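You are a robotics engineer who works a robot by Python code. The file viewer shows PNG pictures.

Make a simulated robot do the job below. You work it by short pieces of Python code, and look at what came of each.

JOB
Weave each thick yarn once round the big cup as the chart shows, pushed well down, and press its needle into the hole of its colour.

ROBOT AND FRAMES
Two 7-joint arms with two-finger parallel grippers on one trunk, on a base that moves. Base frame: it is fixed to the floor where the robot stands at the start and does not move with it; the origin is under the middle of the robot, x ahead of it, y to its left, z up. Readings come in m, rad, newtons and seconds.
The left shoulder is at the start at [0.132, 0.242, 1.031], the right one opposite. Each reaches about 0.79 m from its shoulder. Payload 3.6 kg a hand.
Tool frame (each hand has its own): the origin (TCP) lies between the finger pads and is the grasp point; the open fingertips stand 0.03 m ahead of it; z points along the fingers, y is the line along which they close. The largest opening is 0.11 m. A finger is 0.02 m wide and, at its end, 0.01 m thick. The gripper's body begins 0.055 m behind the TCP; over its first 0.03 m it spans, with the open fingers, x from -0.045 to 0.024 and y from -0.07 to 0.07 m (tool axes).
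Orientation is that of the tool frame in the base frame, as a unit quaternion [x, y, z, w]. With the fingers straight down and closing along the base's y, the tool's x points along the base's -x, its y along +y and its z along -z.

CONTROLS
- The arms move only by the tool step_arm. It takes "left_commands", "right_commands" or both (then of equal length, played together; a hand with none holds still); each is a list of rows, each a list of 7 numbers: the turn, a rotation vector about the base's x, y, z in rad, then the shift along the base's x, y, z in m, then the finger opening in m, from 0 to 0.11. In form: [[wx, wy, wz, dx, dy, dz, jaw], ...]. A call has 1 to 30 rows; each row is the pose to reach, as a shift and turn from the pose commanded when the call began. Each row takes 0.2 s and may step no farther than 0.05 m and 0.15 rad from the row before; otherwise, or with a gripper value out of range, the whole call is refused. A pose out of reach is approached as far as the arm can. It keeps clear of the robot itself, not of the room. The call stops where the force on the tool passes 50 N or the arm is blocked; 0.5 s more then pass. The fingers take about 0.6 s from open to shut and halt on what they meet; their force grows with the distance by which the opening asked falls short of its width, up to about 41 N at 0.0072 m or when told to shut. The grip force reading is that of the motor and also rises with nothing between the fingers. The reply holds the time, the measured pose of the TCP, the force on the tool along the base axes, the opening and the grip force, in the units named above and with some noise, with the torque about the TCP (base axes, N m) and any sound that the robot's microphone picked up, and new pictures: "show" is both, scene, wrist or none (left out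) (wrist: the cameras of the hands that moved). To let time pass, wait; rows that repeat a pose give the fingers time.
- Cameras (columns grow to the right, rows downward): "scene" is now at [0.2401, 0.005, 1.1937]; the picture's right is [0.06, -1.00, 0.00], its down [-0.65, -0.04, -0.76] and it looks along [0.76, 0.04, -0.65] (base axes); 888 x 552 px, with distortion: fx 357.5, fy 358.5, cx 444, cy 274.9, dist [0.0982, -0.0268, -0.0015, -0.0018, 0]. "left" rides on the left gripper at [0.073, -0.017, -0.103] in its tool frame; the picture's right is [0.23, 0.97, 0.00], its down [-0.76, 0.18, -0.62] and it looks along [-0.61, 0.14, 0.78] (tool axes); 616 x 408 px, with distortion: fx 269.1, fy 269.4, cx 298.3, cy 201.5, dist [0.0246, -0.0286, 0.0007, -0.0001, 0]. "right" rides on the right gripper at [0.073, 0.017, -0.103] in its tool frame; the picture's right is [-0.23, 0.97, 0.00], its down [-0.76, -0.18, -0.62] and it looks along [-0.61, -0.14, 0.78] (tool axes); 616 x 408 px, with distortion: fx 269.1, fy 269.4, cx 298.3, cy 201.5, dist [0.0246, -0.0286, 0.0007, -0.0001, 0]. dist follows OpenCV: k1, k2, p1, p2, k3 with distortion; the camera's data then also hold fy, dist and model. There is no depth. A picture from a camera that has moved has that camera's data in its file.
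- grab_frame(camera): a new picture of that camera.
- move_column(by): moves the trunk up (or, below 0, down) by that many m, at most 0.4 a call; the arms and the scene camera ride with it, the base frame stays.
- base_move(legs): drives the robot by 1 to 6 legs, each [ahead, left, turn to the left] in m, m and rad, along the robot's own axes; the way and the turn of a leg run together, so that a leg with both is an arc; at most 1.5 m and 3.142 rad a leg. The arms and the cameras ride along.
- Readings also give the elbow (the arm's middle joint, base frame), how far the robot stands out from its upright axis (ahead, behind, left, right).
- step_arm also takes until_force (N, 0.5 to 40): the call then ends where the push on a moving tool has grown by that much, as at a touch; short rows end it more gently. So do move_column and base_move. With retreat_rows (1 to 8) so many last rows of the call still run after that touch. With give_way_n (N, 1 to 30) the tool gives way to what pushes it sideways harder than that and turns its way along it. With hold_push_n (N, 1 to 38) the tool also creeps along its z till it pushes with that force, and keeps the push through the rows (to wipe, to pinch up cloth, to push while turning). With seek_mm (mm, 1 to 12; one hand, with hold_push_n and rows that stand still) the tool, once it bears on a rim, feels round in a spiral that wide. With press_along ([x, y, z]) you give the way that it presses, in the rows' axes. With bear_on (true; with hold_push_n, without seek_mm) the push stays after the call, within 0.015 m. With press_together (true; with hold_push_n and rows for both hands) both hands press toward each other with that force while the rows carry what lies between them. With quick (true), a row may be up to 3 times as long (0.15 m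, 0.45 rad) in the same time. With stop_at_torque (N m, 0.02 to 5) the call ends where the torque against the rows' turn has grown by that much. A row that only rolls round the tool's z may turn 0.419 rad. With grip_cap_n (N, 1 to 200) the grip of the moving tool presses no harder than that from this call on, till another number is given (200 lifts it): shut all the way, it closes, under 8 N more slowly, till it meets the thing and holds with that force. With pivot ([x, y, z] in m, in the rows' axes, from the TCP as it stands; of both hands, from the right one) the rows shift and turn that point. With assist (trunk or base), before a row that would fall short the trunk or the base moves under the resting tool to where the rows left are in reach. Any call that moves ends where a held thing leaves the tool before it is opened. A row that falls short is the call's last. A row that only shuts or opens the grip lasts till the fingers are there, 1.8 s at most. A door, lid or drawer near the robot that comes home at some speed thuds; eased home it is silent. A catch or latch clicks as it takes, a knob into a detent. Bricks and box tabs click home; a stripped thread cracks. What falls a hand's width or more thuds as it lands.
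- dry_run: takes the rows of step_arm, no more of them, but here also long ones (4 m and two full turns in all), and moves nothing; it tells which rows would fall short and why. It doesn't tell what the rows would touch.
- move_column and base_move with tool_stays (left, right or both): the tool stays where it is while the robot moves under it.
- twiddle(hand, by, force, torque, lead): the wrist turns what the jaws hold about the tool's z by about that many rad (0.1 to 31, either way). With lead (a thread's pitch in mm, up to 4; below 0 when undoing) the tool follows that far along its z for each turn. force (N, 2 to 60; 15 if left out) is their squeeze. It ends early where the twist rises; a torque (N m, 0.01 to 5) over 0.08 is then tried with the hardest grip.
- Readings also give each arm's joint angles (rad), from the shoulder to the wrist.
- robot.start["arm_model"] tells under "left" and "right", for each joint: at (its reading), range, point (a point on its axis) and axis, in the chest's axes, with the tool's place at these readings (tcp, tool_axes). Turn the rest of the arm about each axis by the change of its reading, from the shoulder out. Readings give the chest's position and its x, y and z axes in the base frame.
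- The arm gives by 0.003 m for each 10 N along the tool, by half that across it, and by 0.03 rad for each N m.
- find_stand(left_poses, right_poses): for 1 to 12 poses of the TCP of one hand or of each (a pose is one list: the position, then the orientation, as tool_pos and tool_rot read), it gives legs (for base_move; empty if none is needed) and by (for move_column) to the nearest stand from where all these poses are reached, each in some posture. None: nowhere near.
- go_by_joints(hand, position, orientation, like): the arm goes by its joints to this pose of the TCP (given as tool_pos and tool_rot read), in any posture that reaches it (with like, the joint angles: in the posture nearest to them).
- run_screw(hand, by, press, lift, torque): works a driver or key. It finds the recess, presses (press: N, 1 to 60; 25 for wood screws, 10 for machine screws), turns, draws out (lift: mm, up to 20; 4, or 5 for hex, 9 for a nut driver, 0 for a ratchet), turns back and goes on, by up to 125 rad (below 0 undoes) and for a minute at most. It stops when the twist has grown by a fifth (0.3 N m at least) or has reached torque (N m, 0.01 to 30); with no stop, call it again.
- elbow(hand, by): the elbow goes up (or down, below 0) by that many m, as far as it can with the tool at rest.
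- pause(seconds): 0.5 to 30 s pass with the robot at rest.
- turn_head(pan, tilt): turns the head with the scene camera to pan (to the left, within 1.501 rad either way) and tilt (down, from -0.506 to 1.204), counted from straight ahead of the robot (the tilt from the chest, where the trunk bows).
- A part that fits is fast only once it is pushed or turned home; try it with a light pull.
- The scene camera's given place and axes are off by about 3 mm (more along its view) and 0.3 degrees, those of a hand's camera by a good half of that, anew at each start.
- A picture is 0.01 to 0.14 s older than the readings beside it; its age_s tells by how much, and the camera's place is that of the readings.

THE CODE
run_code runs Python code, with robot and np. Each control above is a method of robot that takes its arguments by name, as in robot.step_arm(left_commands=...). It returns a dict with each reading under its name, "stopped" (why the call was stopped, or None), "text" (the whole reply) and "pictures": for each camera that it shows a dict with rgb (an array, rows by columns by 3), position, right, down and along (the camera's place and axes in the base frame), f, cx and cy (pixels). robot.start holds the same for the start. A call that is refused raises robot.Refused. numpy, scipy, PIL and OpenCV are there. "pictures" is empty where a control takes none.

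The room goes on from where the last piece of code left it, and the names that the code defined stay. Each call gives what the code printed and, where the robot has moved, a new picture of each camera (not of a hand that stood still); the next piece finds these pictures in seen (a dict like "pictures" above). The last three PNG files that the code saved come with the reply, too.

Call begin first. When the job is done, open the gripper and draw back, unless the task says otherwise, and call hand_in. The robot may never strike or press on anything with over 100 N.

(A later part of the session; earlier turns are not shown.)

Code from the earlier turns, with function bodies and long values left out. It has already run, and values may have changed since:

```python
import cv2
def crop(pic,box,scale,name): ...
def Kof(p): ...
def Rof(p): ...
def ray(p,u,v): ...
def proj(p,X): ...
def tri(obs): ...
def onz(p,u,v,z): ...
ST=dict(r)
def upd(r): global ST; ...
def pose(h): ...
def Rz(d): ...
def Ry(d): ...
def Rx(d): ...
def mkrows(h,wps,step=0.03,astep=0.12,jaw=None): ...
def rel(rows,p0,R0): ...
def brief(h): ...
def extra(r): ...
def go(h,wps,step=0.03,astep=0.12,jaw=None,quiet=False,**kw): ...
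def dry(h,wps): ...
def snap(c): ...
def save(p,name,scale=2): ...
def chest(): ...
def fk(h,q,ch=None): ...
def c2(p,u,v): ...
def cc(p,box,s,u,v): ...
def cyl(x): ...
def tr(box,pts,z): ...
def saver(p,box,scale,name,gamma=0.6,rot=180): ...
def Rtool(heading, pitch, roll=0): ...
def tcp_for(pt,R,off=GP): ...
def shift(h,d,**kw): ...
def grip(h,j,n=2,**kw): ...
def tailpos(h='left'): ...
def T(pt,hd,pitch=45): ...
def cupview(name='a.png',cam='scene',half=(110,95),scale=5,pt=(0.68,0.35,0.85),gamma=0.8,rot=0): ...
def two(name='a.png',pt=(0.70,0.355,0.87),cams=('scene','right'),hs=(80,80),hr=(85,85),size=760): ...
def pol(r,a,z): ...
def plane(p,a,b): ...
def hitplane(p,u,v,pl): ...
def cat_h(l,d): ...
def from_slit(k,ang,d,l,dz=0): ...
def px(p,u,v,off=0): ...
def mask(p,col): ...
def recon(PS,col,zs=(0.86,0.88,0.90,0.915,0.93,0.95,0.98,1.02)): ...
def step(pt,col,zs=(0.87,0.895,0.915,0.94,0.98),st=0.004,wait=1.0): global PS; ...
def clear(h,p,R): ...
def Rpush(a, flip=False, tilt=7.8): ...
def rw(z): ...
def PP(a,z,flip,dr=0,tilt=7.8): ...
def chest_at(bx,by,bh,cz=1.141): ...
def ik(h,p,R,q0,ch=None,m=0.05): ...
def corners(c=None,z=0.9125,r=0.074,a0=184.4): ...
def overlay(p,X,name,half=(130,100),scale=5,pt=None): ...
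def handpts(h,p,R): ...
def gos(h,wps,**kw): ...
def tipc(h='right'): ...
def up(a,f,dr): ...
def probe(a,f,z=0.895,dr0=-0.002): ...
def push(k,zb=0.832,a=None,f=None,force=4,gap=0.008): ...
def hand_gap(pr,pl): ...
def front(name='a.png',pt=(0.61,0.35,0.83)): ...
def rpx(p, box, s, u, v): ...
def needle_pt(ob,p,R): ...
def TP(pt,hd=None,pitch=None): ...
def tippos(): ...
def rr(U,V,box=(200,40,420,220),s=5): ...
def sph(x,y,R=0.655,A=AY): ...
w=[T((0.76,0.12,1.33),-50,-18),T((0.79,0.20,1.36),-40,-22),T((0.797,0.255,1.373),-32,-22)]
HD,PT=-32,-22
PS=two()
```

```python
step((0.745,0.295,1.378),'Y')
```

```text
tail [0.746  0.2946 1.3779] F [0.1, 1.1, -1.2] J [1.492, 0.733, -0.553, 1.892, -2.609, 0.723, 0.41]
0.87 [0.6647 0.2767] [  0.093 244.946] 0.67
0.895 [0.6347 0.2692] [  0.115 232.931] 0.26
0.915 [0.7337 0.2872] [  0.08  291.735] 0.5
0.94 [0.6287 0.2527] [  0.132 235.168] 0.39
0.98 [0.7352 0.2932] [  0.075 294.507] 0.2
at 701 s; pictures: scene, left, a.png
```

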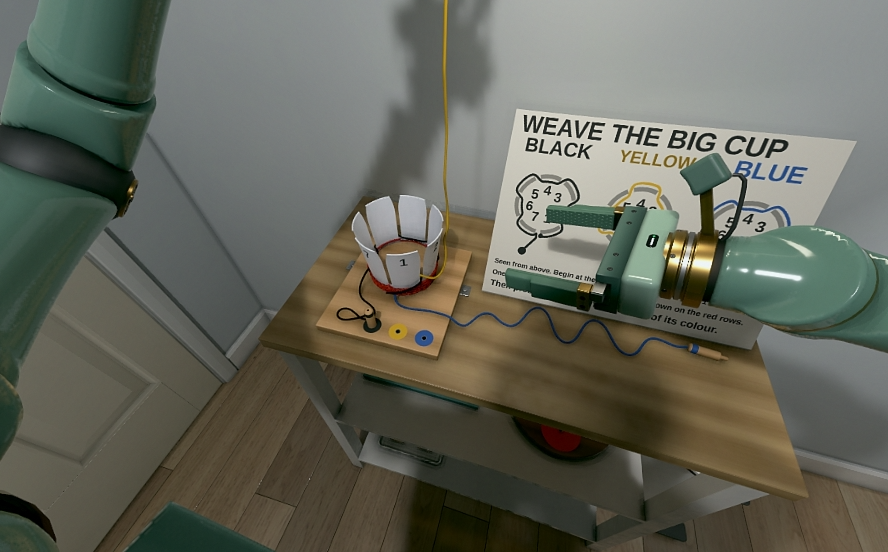

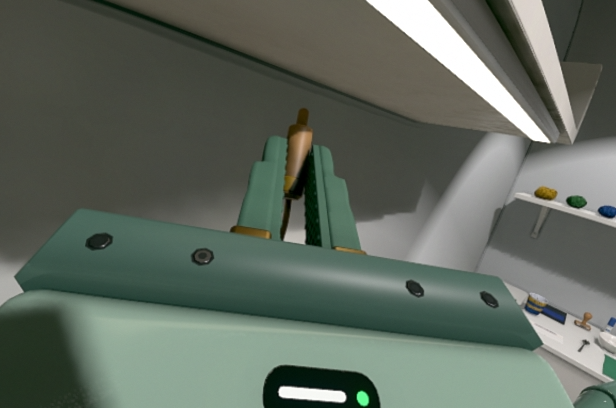

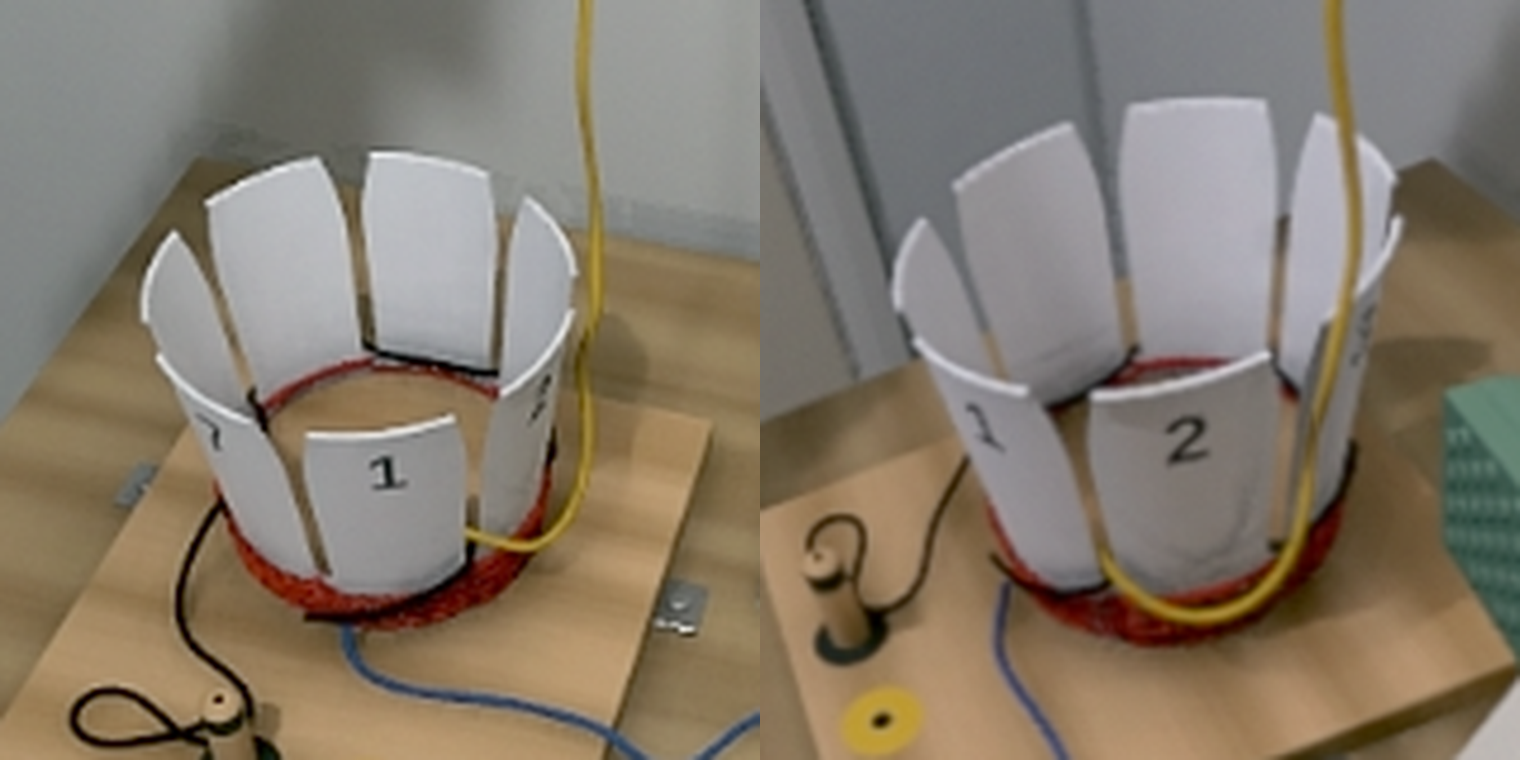

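```python
step((0.728,0.31,1.378),'Y');step((0.725,0.345,1.378),'Y')
```

```text
tail [0.7277 0.3097 1.3798] F [-0.4, -0.1, 0.7] J [1.466, 0.796, -0.517, 1.948, -2.569, 0.731, 0.414]
0.87 [0.6647 0.2767] [  0.093 244.946] 0.71
0.895 [0.6347 0.2692] [  0.115 232.931] 0.26
0.915 [0.5927 0.2212] [  0.179 231.465] 0.25
0.94 [0.6002 0.2542] [  0.149 225.815] 0.25
0.98 [0.7247 0.3037] [  0.061 289.622] 0.13
tail [0.7252 0.3446 1.3758] F [-0.5, -0.6, -1.3] J [1.436, 0.897, -0.485, 1.927, -2.377, 0.642, 0.339]
0.87 [0.6647 0.2782] [  0.092 244.55 ] 0.68
0.895 [0.6347 0.2692] [  0.115 232.931] 0.33
0.915 [0.6587 0.2257] [  0.143 251.438] 0.22
0.94 [0.6002 0.2542] [  0.149 225.815] 0.35
0.98 [0.7247 0.3247] [  0.042 299.32 ] 0.15
at 707 s; pictures: scene, left, a.png
```

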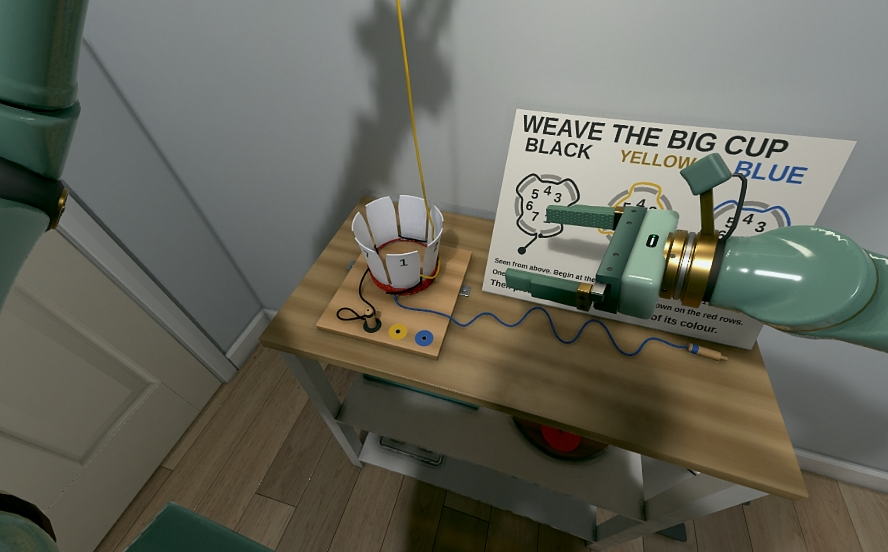

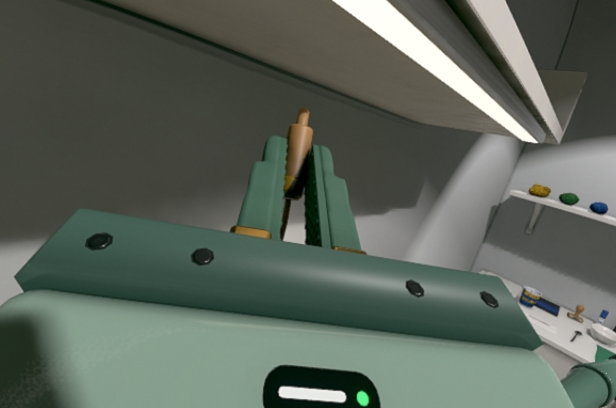

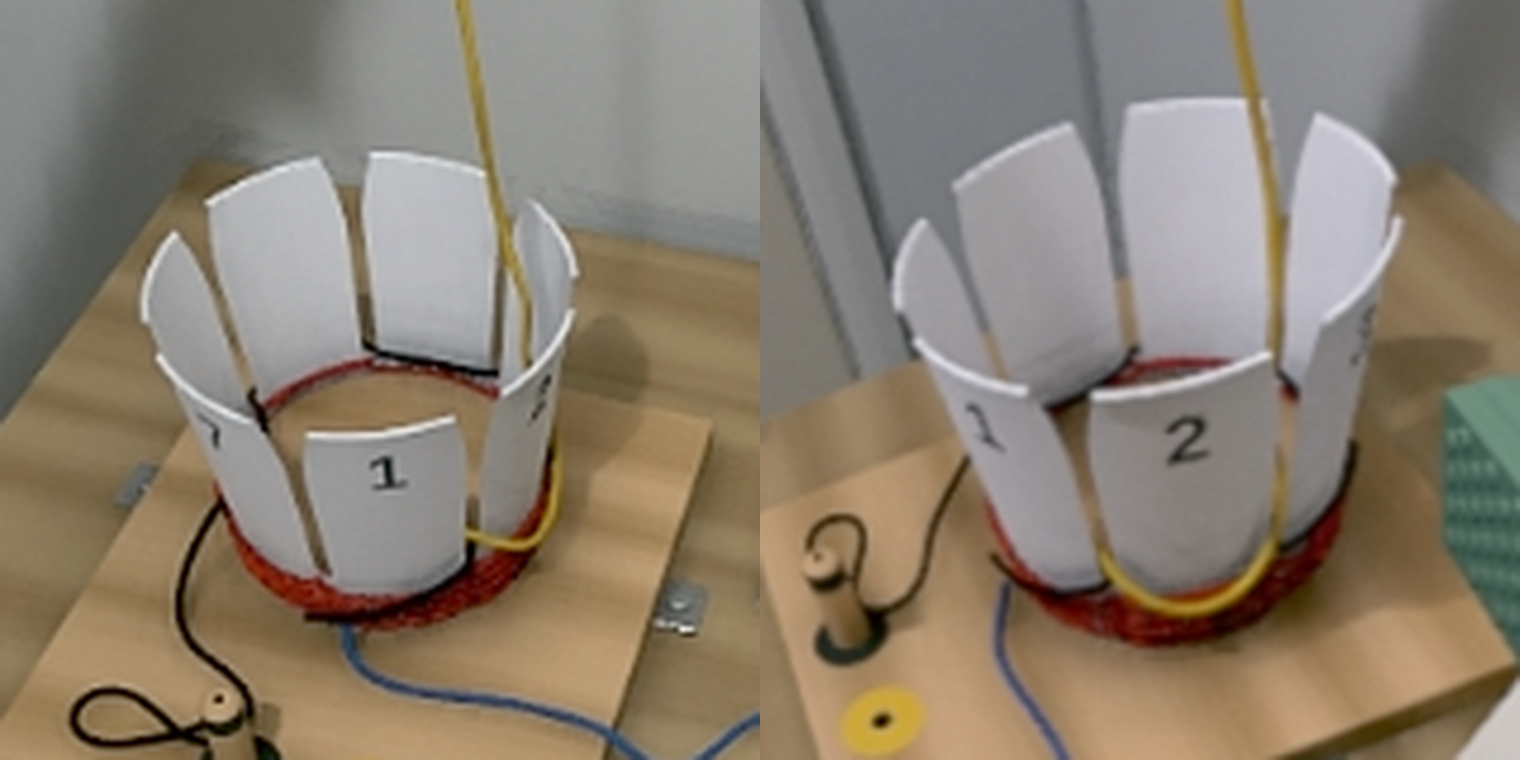

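```python
step((0.73,0.40,1.365),'Y');step((0.785,0.38,1.352),'Y')
```

```text
tail [0.7294 0.4011 1.368 ] F [-0.1, 1.2, 0.0] J [1.405, 1.058, -0.503, 1.857, -2.035, 0.469, 0.173]
0.87 [0.6647 0.2782] [  0.092 244.55 ] 0.65
0.895 [0.6347 0.2692] [  0.115 232.931] 0.35
0.915 [0.6602 0.2257] [  0.142 252.01 ] 0.24
0.94 [0.6002 0.2542] [  0.149 225.815] 0.36
0.98 [0.7262 0.3532] [  0.023 340.017] 0.1
tail [0.7844 0.379  1.3491] F [-0.7, -0.1, -0.1] J [1.452, 0.901, -0.588, 1.695, -2.04, 0.431, 0.068]
0.87 [0.6647 0.2767] [  0.093 244.946] 0.62
0.895 [0.6347 0.2692] [  0.115 232.931] 0.31
0.915 [0.6587 0.2257] [  0.143 251.438] 0.22
0.94 [0.6002 0.2542] [  0.149 225.815] 0.34
0.98 [0.7652 0.3562] [  0.061 355.314] 0.03
at 717 s; pictures: scene, left, a.png
```

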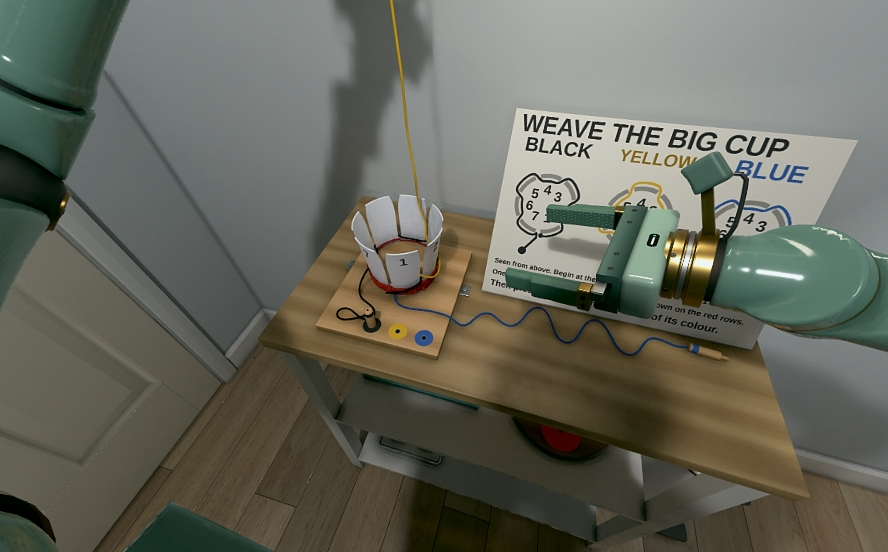

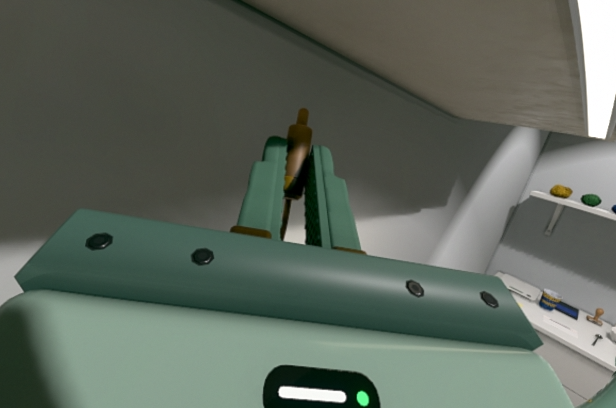

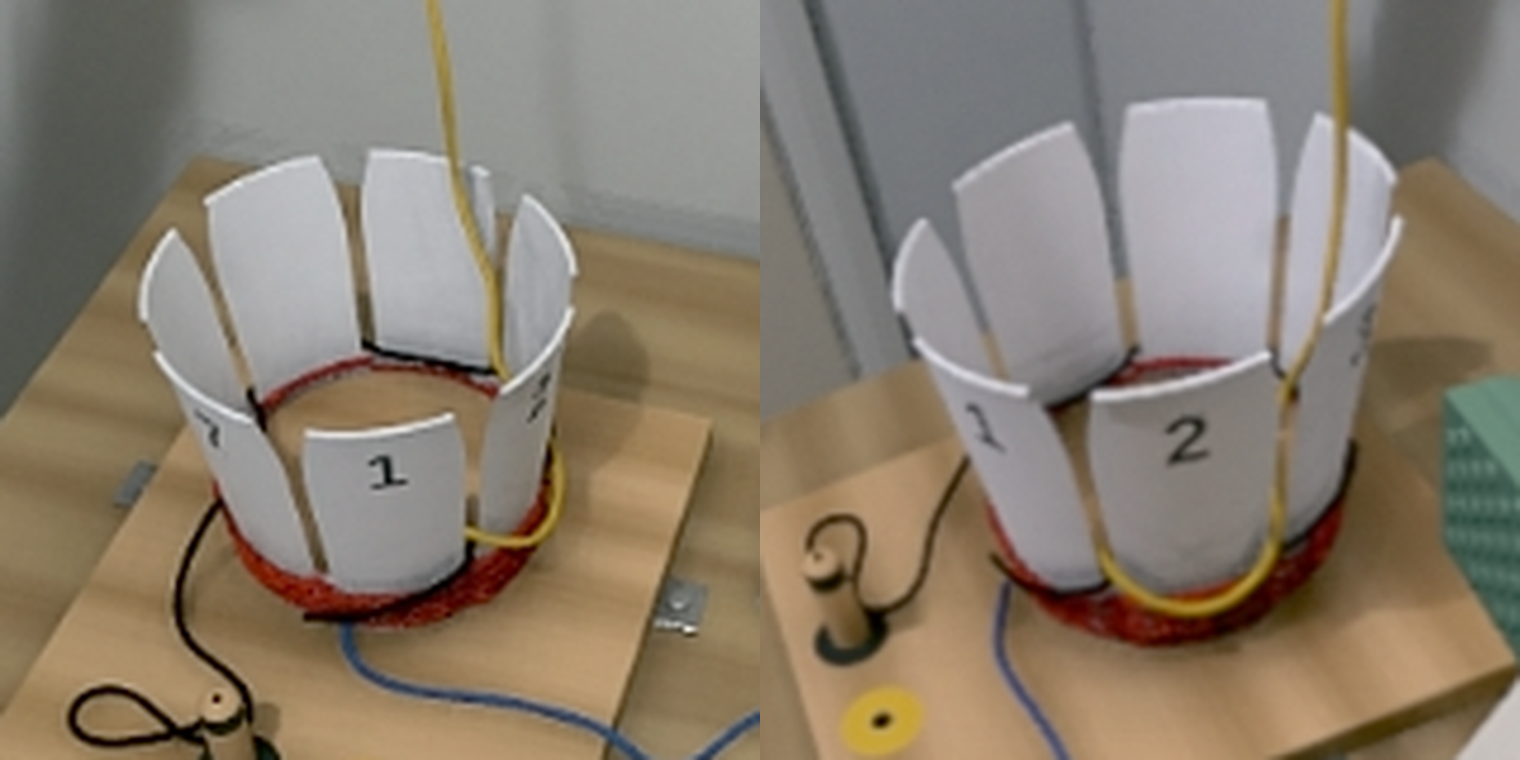

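```python
_mask0=mask
def mask(p,col):
    if col=='K': return _mask0(p,col)
    a=p['rgb'].astype(np.float32);R_,G_,B_=a[...,0],a[...,1],a[...,2];s=a.sum(2)+40
    f=((G_-B_)-0.8*(R_-G_))/s if col=='Y' else (B_-R_)/s
    f=cv2.GaussianBlur(f,(0,0),0.6)
    th=cv2.morphologyEx(f,cv2.MORPH_TOPHAT,np.ones((9,9),np.uint8))
    return np.clip(th/0.15,0,1).astype(np.float32)
recon(PS,'Y',(0.87,0.895,0.915,0.94,0.98))
```

```text
0.87 [0.6662 0.2767] [  0.093 245.786] 0.67
0.895 [0.7562 0.3427] [  0.055 340.416] 0.28
0.915 [0.7607 0.3487] [  0.058 347.525] 0.29
0.94 [0.7622 0.3517] [  0.059 350.698] 0.44
0.98 [0.7637 0.3547] [  0.06  353.766] 0.46
at 717 s; pictures: none, as the robot has not moved
```

```python
step((0.815,0.345,1.345),'Y')
```

```text
tail [0.8156 0.347  1.3461] F [-0.1, 0.4, -0.2] J [1.484, 0.763, -0.623, 1.602, -2.145, 0.424, 0.07]
0.87 [0.6647 0.2767] [  0.093 244.946] 0.66
0.895 [0.6332 0.2677] [  0.117 232.788] 0.22
0.915 [0.7757 0.3412] [  0.074 344.373] 0.42
0.94 [0.7757 0.3382] [  0.075 342.168] 0.49
0.98 [0.7832 0.3397] [  0.082 344.776] 0.52
at 721 s; pictures: scene, left, a.png
```

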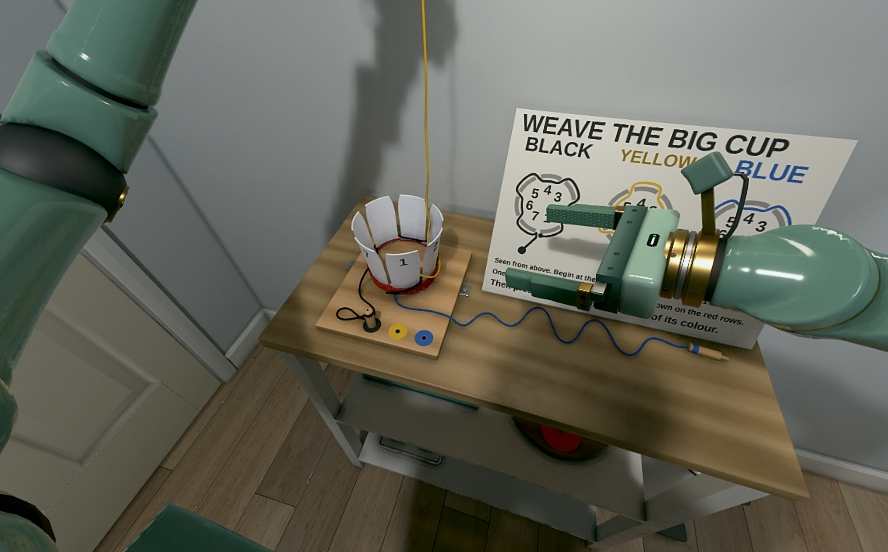

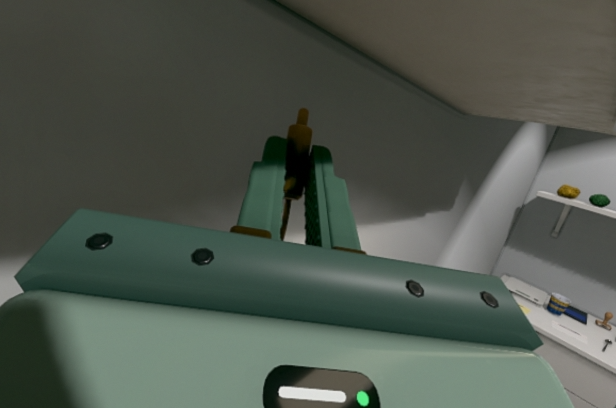

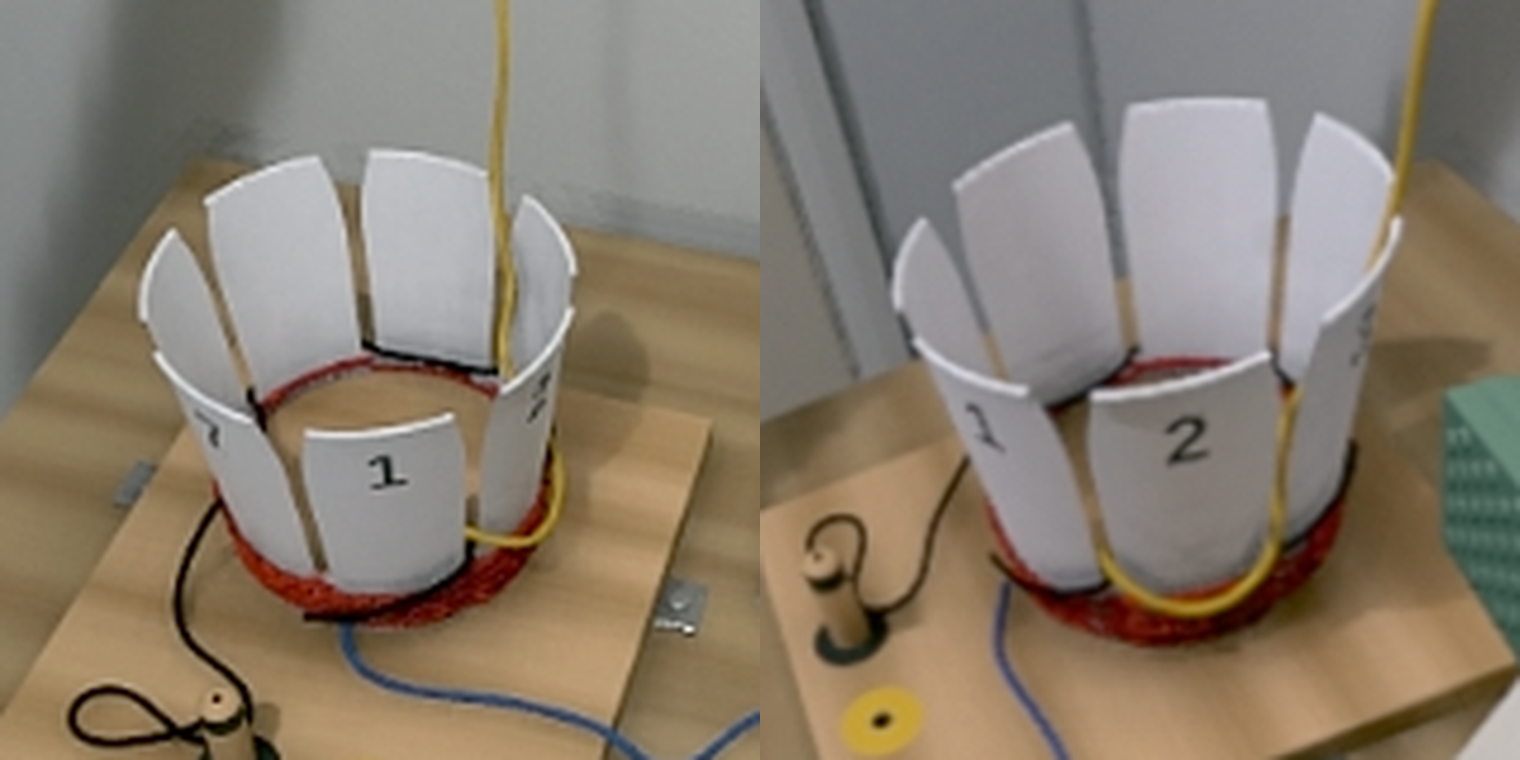

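```python
step((0.865,0.33,1.325),'Y');step((0.875,0.335,1.285),'Y')
```

```text
tail [0.8658 0.3302 1.3253] F [-0.9, -0.3, -0.4] J [1.539, 0.667, -0.735, 1.391, -1.861, 0.291, -0.195]
0.87 [0.6647 0.2767] [  0.093 244.946] 0.76
0.895 [0.7787 0.3382] [  0.078 342.843] 0.48
0.915 [0.7907 0.3382] [  0.09 345.11] 0.45
0.94 [0.7952 0.3352] [  0.095 344.055] 0.6
0.98 [0.8147 0.3352] [  0.114 346.759] 0.67
tail [0.8734 0.3332 1.2863] F [-0.3, 0.0, -0.4] J [1.459, 0.681, -0.747, 1.389, -1.644, 0.204, -0.396]
0.87 [0.6662 0.2767] [  0.093 245.786] 0.79
0.895 [0.8087 0.3412] [  0.106 349.165] 0.39
0.915 [0.8147 0.3397] [  0.113 348.99 ] 0.39
0.94 [0.8267 0.3397] [  0.124 350.045] 0.48
0.98 [0.8342 0.3337] [  0.133 348.056] 0.1
at 729 s; pictures: scene, left, a.png
```

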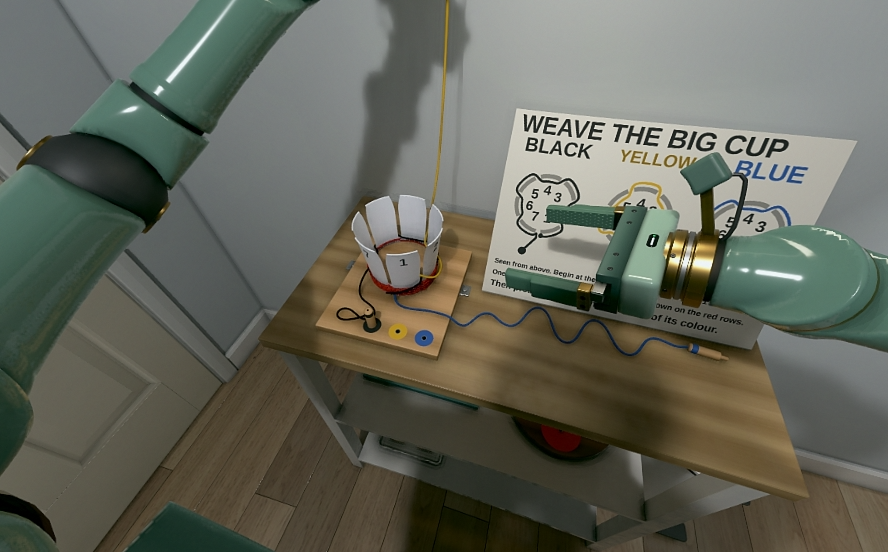

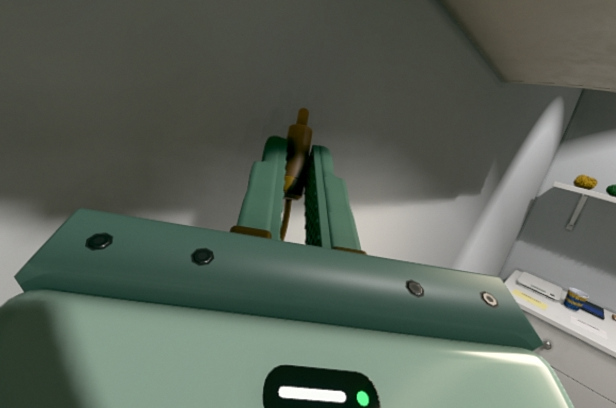

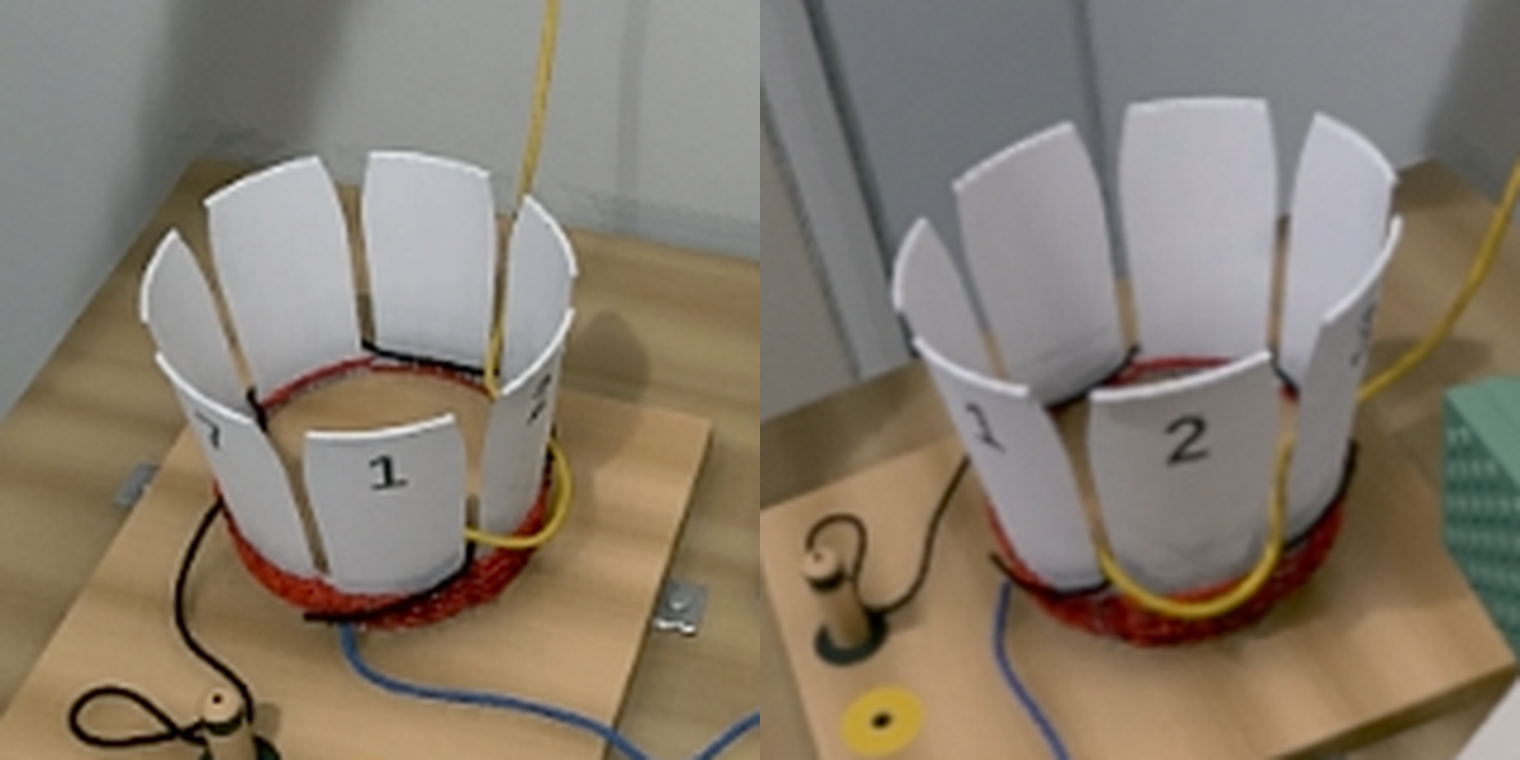

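```python
HD,PT=-20,-5
gos('left',[T((0.865,0.39,1.255),-25,-12),T((0.82,0.45,1.25),HD,PT)],step=0.005,quiet=True)
step((0.79,0.445,1.255),'Y')
```

```text
tail [0.789  0.4457 1.2572] F [0.4, 0.5, 0.6] J [1.33, 1.091, -0.611, 1.787, -2.258, 0.63, 0.192]
0.87 [0.6662 0.2767] [  0.093 245.786] 0.82
0.895 [0.6347 0.2677] [  0.117 233.376] 0.19
0.915 [0.7847 0.4117] [ 0.095 32.101] 0.43
0.94 [0.7862 0.4177] [ 0.1   34.568] 0.35
0.98 [0.6137 0.2737] [  0.126 224.034] 0.05
at 739 s; pictures: scene, left, a.png
```

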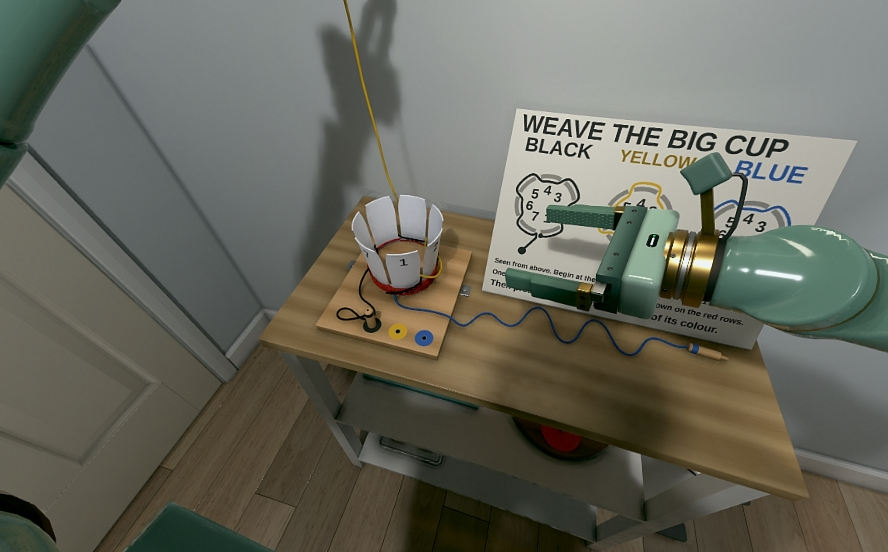

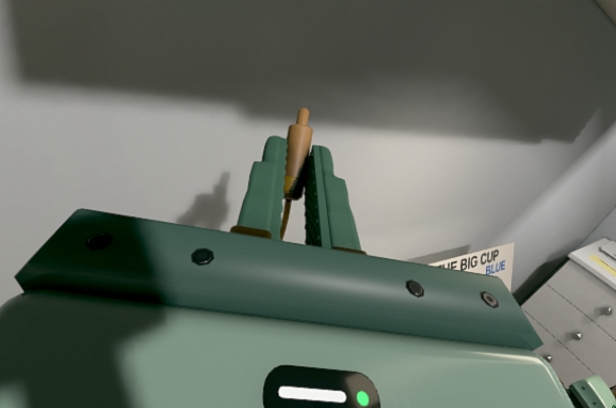

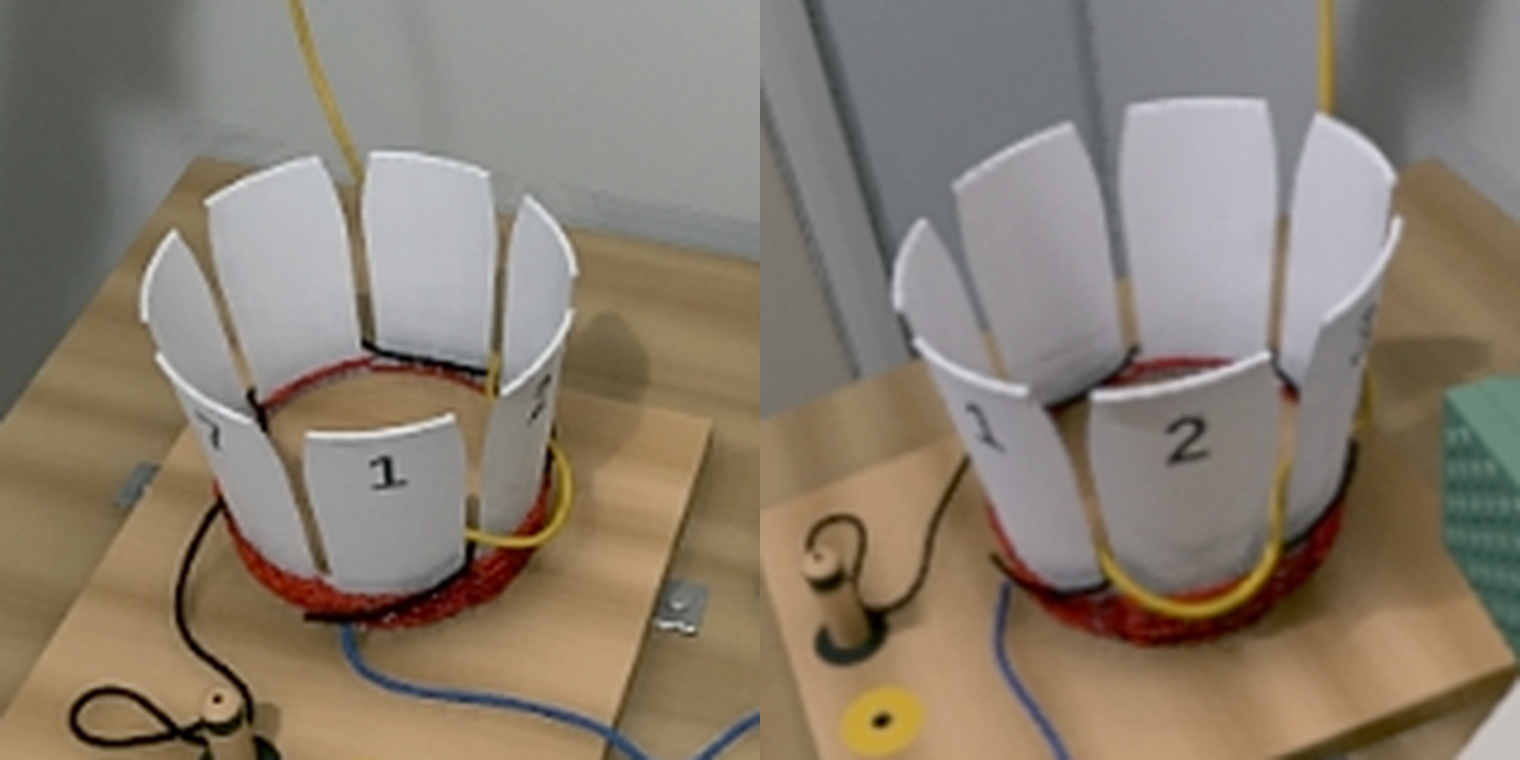

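```python
step((0.757,0.412,1.258),'Y')
```

```text
tail [0.7567 0.4129 1.2574] F [-0.4, -0.6, -0.2] J [1.307, 1.112, -0.592, 1.962, -2.466, 0.738, 0.398]
0.87 [0.6662 0.2767] [  0.093 245.786] 0.84
0.895 [0.6347 0.2677] [  0.117 233.376] 0.22
0.915 [0.7742 0.4027] [ 0.081 30.662] 0.27
0.94 [0.7712 0.4057] [ 0.08  33.591] 0.34
0.98 [0.7682 0.4057] [ 0.078 34.811] 0.4
at 743 s; pictures: scene, left, a.png
```

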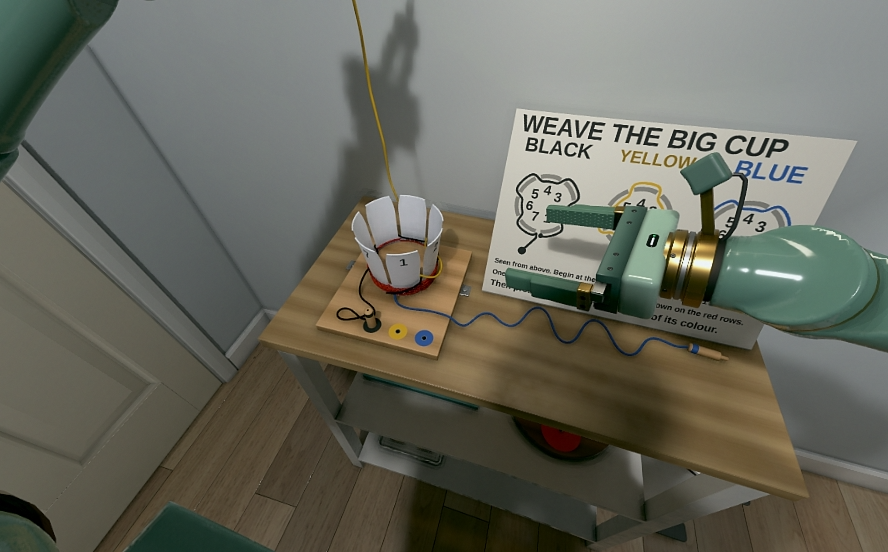

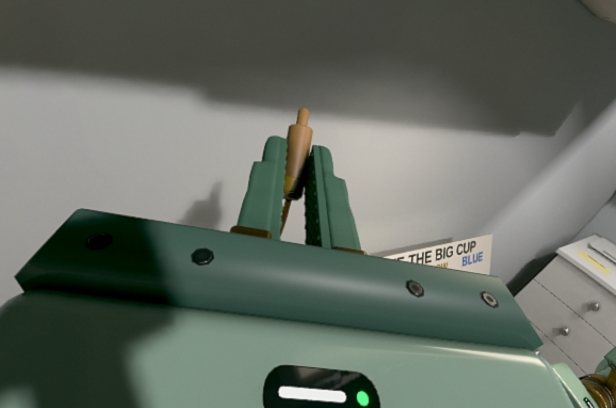

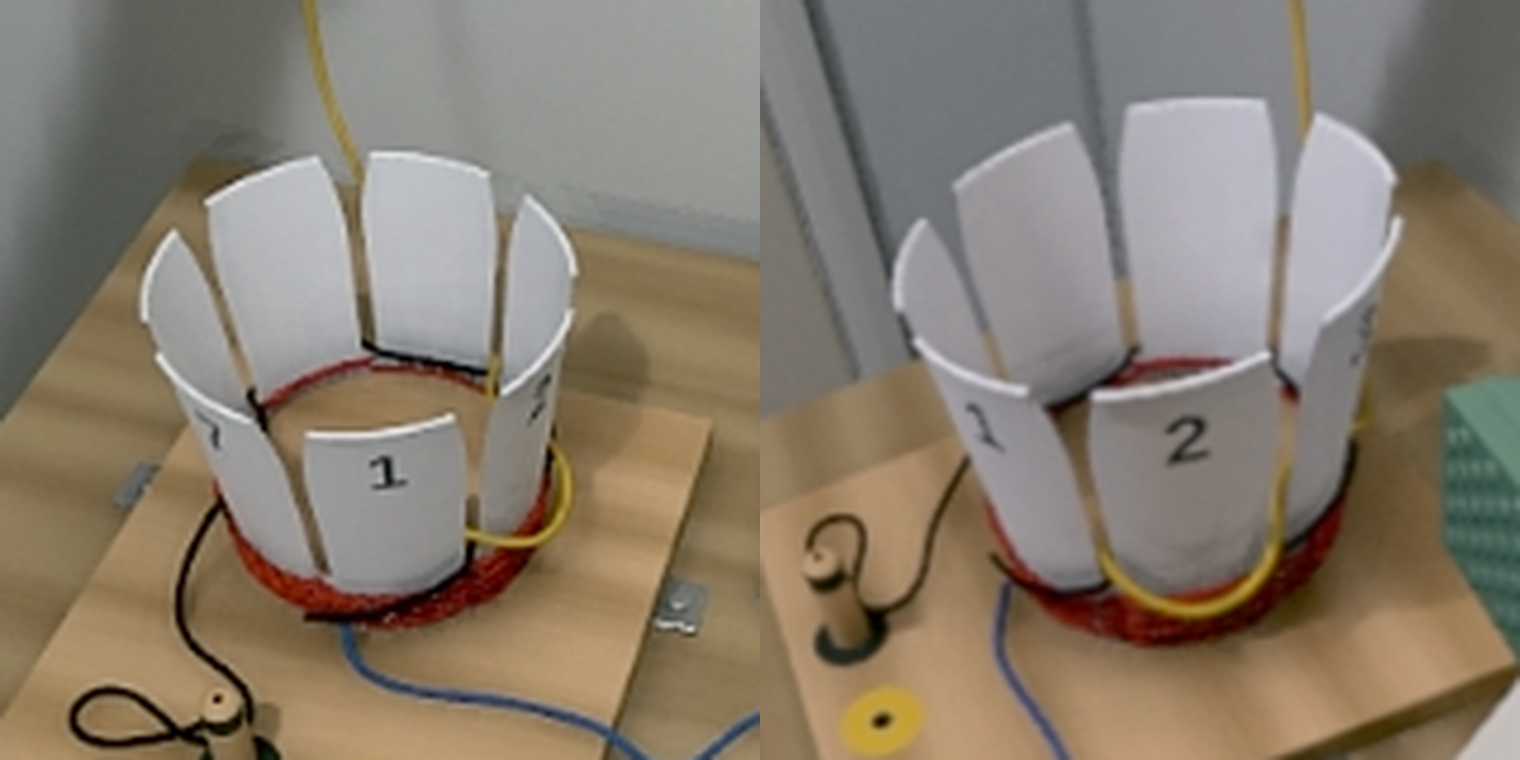

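```python
step((0.72,0.405,1.256),'Y');step((0.675,0.40,1.25),'Y')
```

```text
tail [0.7212 0.4038 1.2544] F [0.2, 0.3, -0.5] J [1.232, 1.192, -0.52, 2.115, -2.531, 0.785, 0.51]
0.87 [0.6662 0.2767] [  0.093 245.786] 0.85
0.895 [0.6332 0.2677] [  0.117 232.788] 0.24
0.915 [0.7667 0.4027] [ 0.075 33.584] 0.37
0.94 [0.7577 0.4042] [ 0.069 38.79 ] 0.38
0.98 [0.7502 0.3997] [ 0.06  39.928] 0.4
tail [0.6727 0.4    1.2508] F [0.3, 0.2, -0.4] J [1.1, 1.339, -0.401, 2.286, -2.571, 0.782, 0.674]
0.87 [0.6662 0.2767] [  0.093 245.786] 0.79
0.895 [0.6332 0.2677] [  0.117 232.788] 0.22
0.915 [0.6677 0.2992] [  0.072 239.514] 0.27
0.94 [0.7277 0.4012] [ 0.046 59.566] 0.4
0.98 [0.7202 0.4012] [ 0.043 68.199] 0.55
at 751 s; pictures: scene, left, a.png
```

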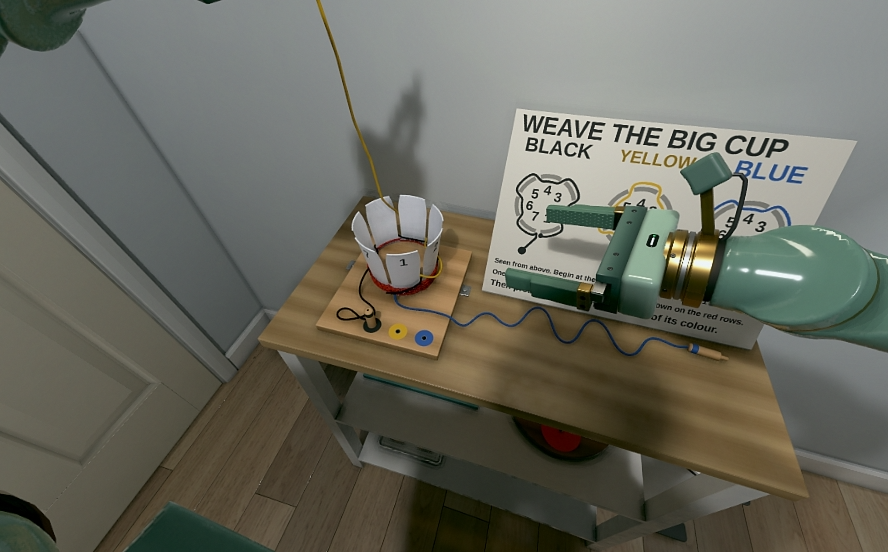

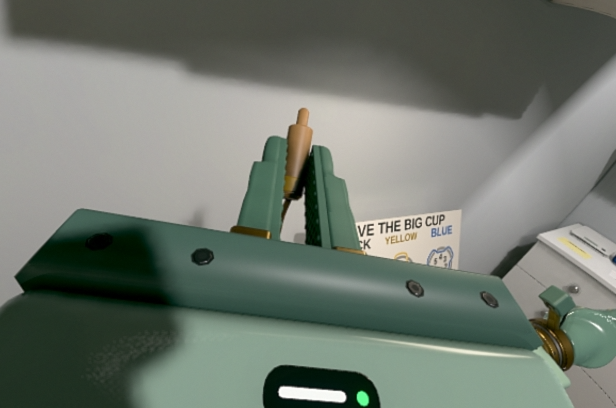

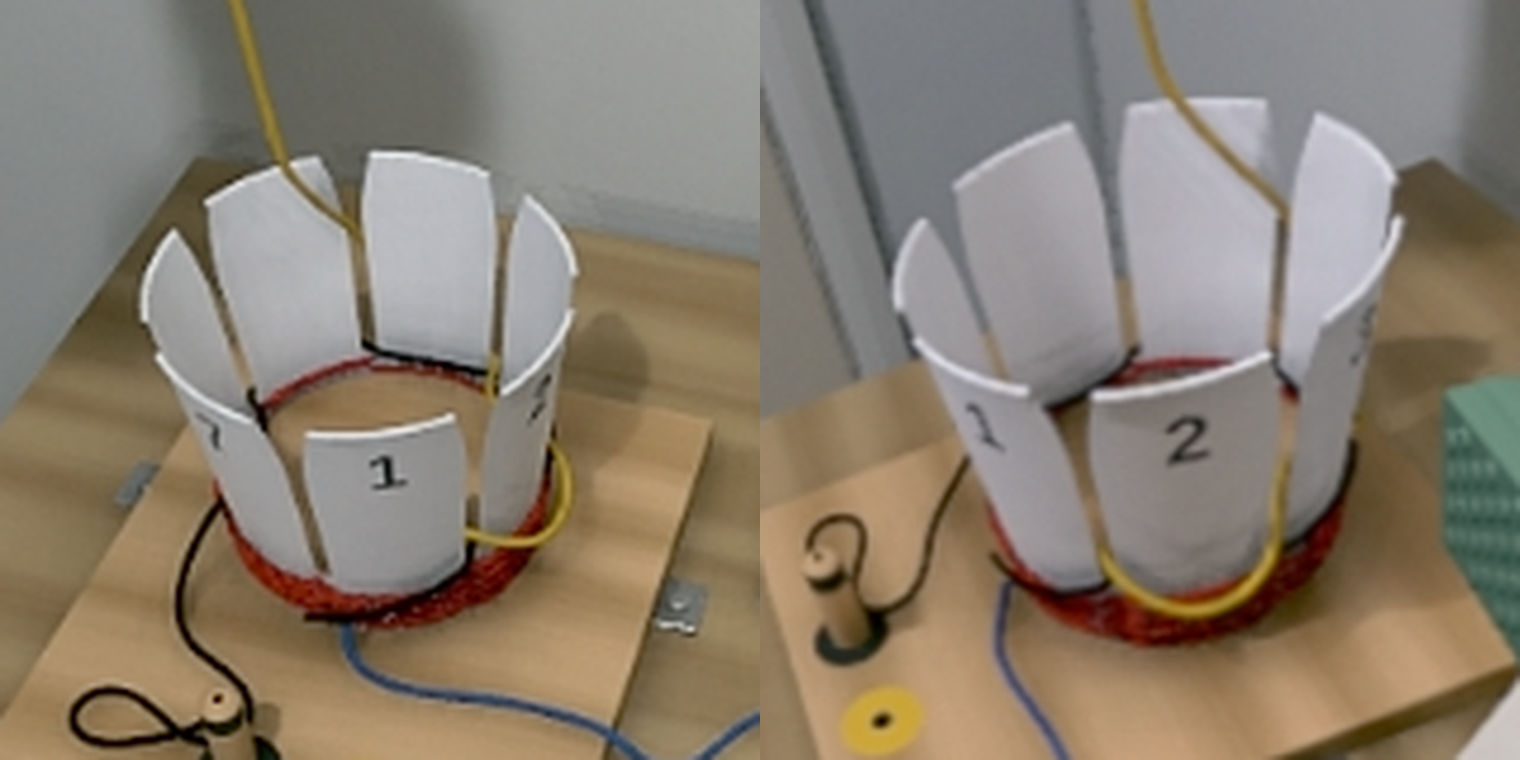

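```python
HD,PT=-15,10
step((0.67,0.405,1.22),'Y');step((0.69,0.44,1.215),'Y')
```

```text
tail [0.6706 0.405  1.2206] F [0.1, -0.1, -0.2] J [1.316, 1.286, -0.536, 2.274, -2.482, 1.182, 0.435]
0.87 [0.6662 0.2767] [  0.093 245.786] 0.84
0.895 [0.7157 0.4312] [ 0.071 80.67 ] 0.26
0.915 [0.7082 0.4042] [ 0.043 84.685] 0.35
0.94 [0.7067 0.4057] [ 0.045 86.785] 0.37
0.98 [0.7037 0.4042] [ 0.043 90.666] 0.52
tail [0.6898 0.4404 1.2144] F [0.3, 0.3, 0.5] J [1.234, 1.346, -0.506, 2.168, -2.356, 1.019, 0.367]
0.87 [0.6662 0.2767] [  0.093 245.786] 0.86
0.895 [0.7172 0.4282] [ 0.068 79.019] 0.48
0.915 [0.7112 0.4267] [ 0.066 83.9  ] 0.33
0.94 [0.7097 0.4222] [ 0.061 84.848] 0.51
0.98 [0.7097 0.4267] [ 0.066 85.2  ] 0.6
at 757 s; pictures: scene, left, a.png
```

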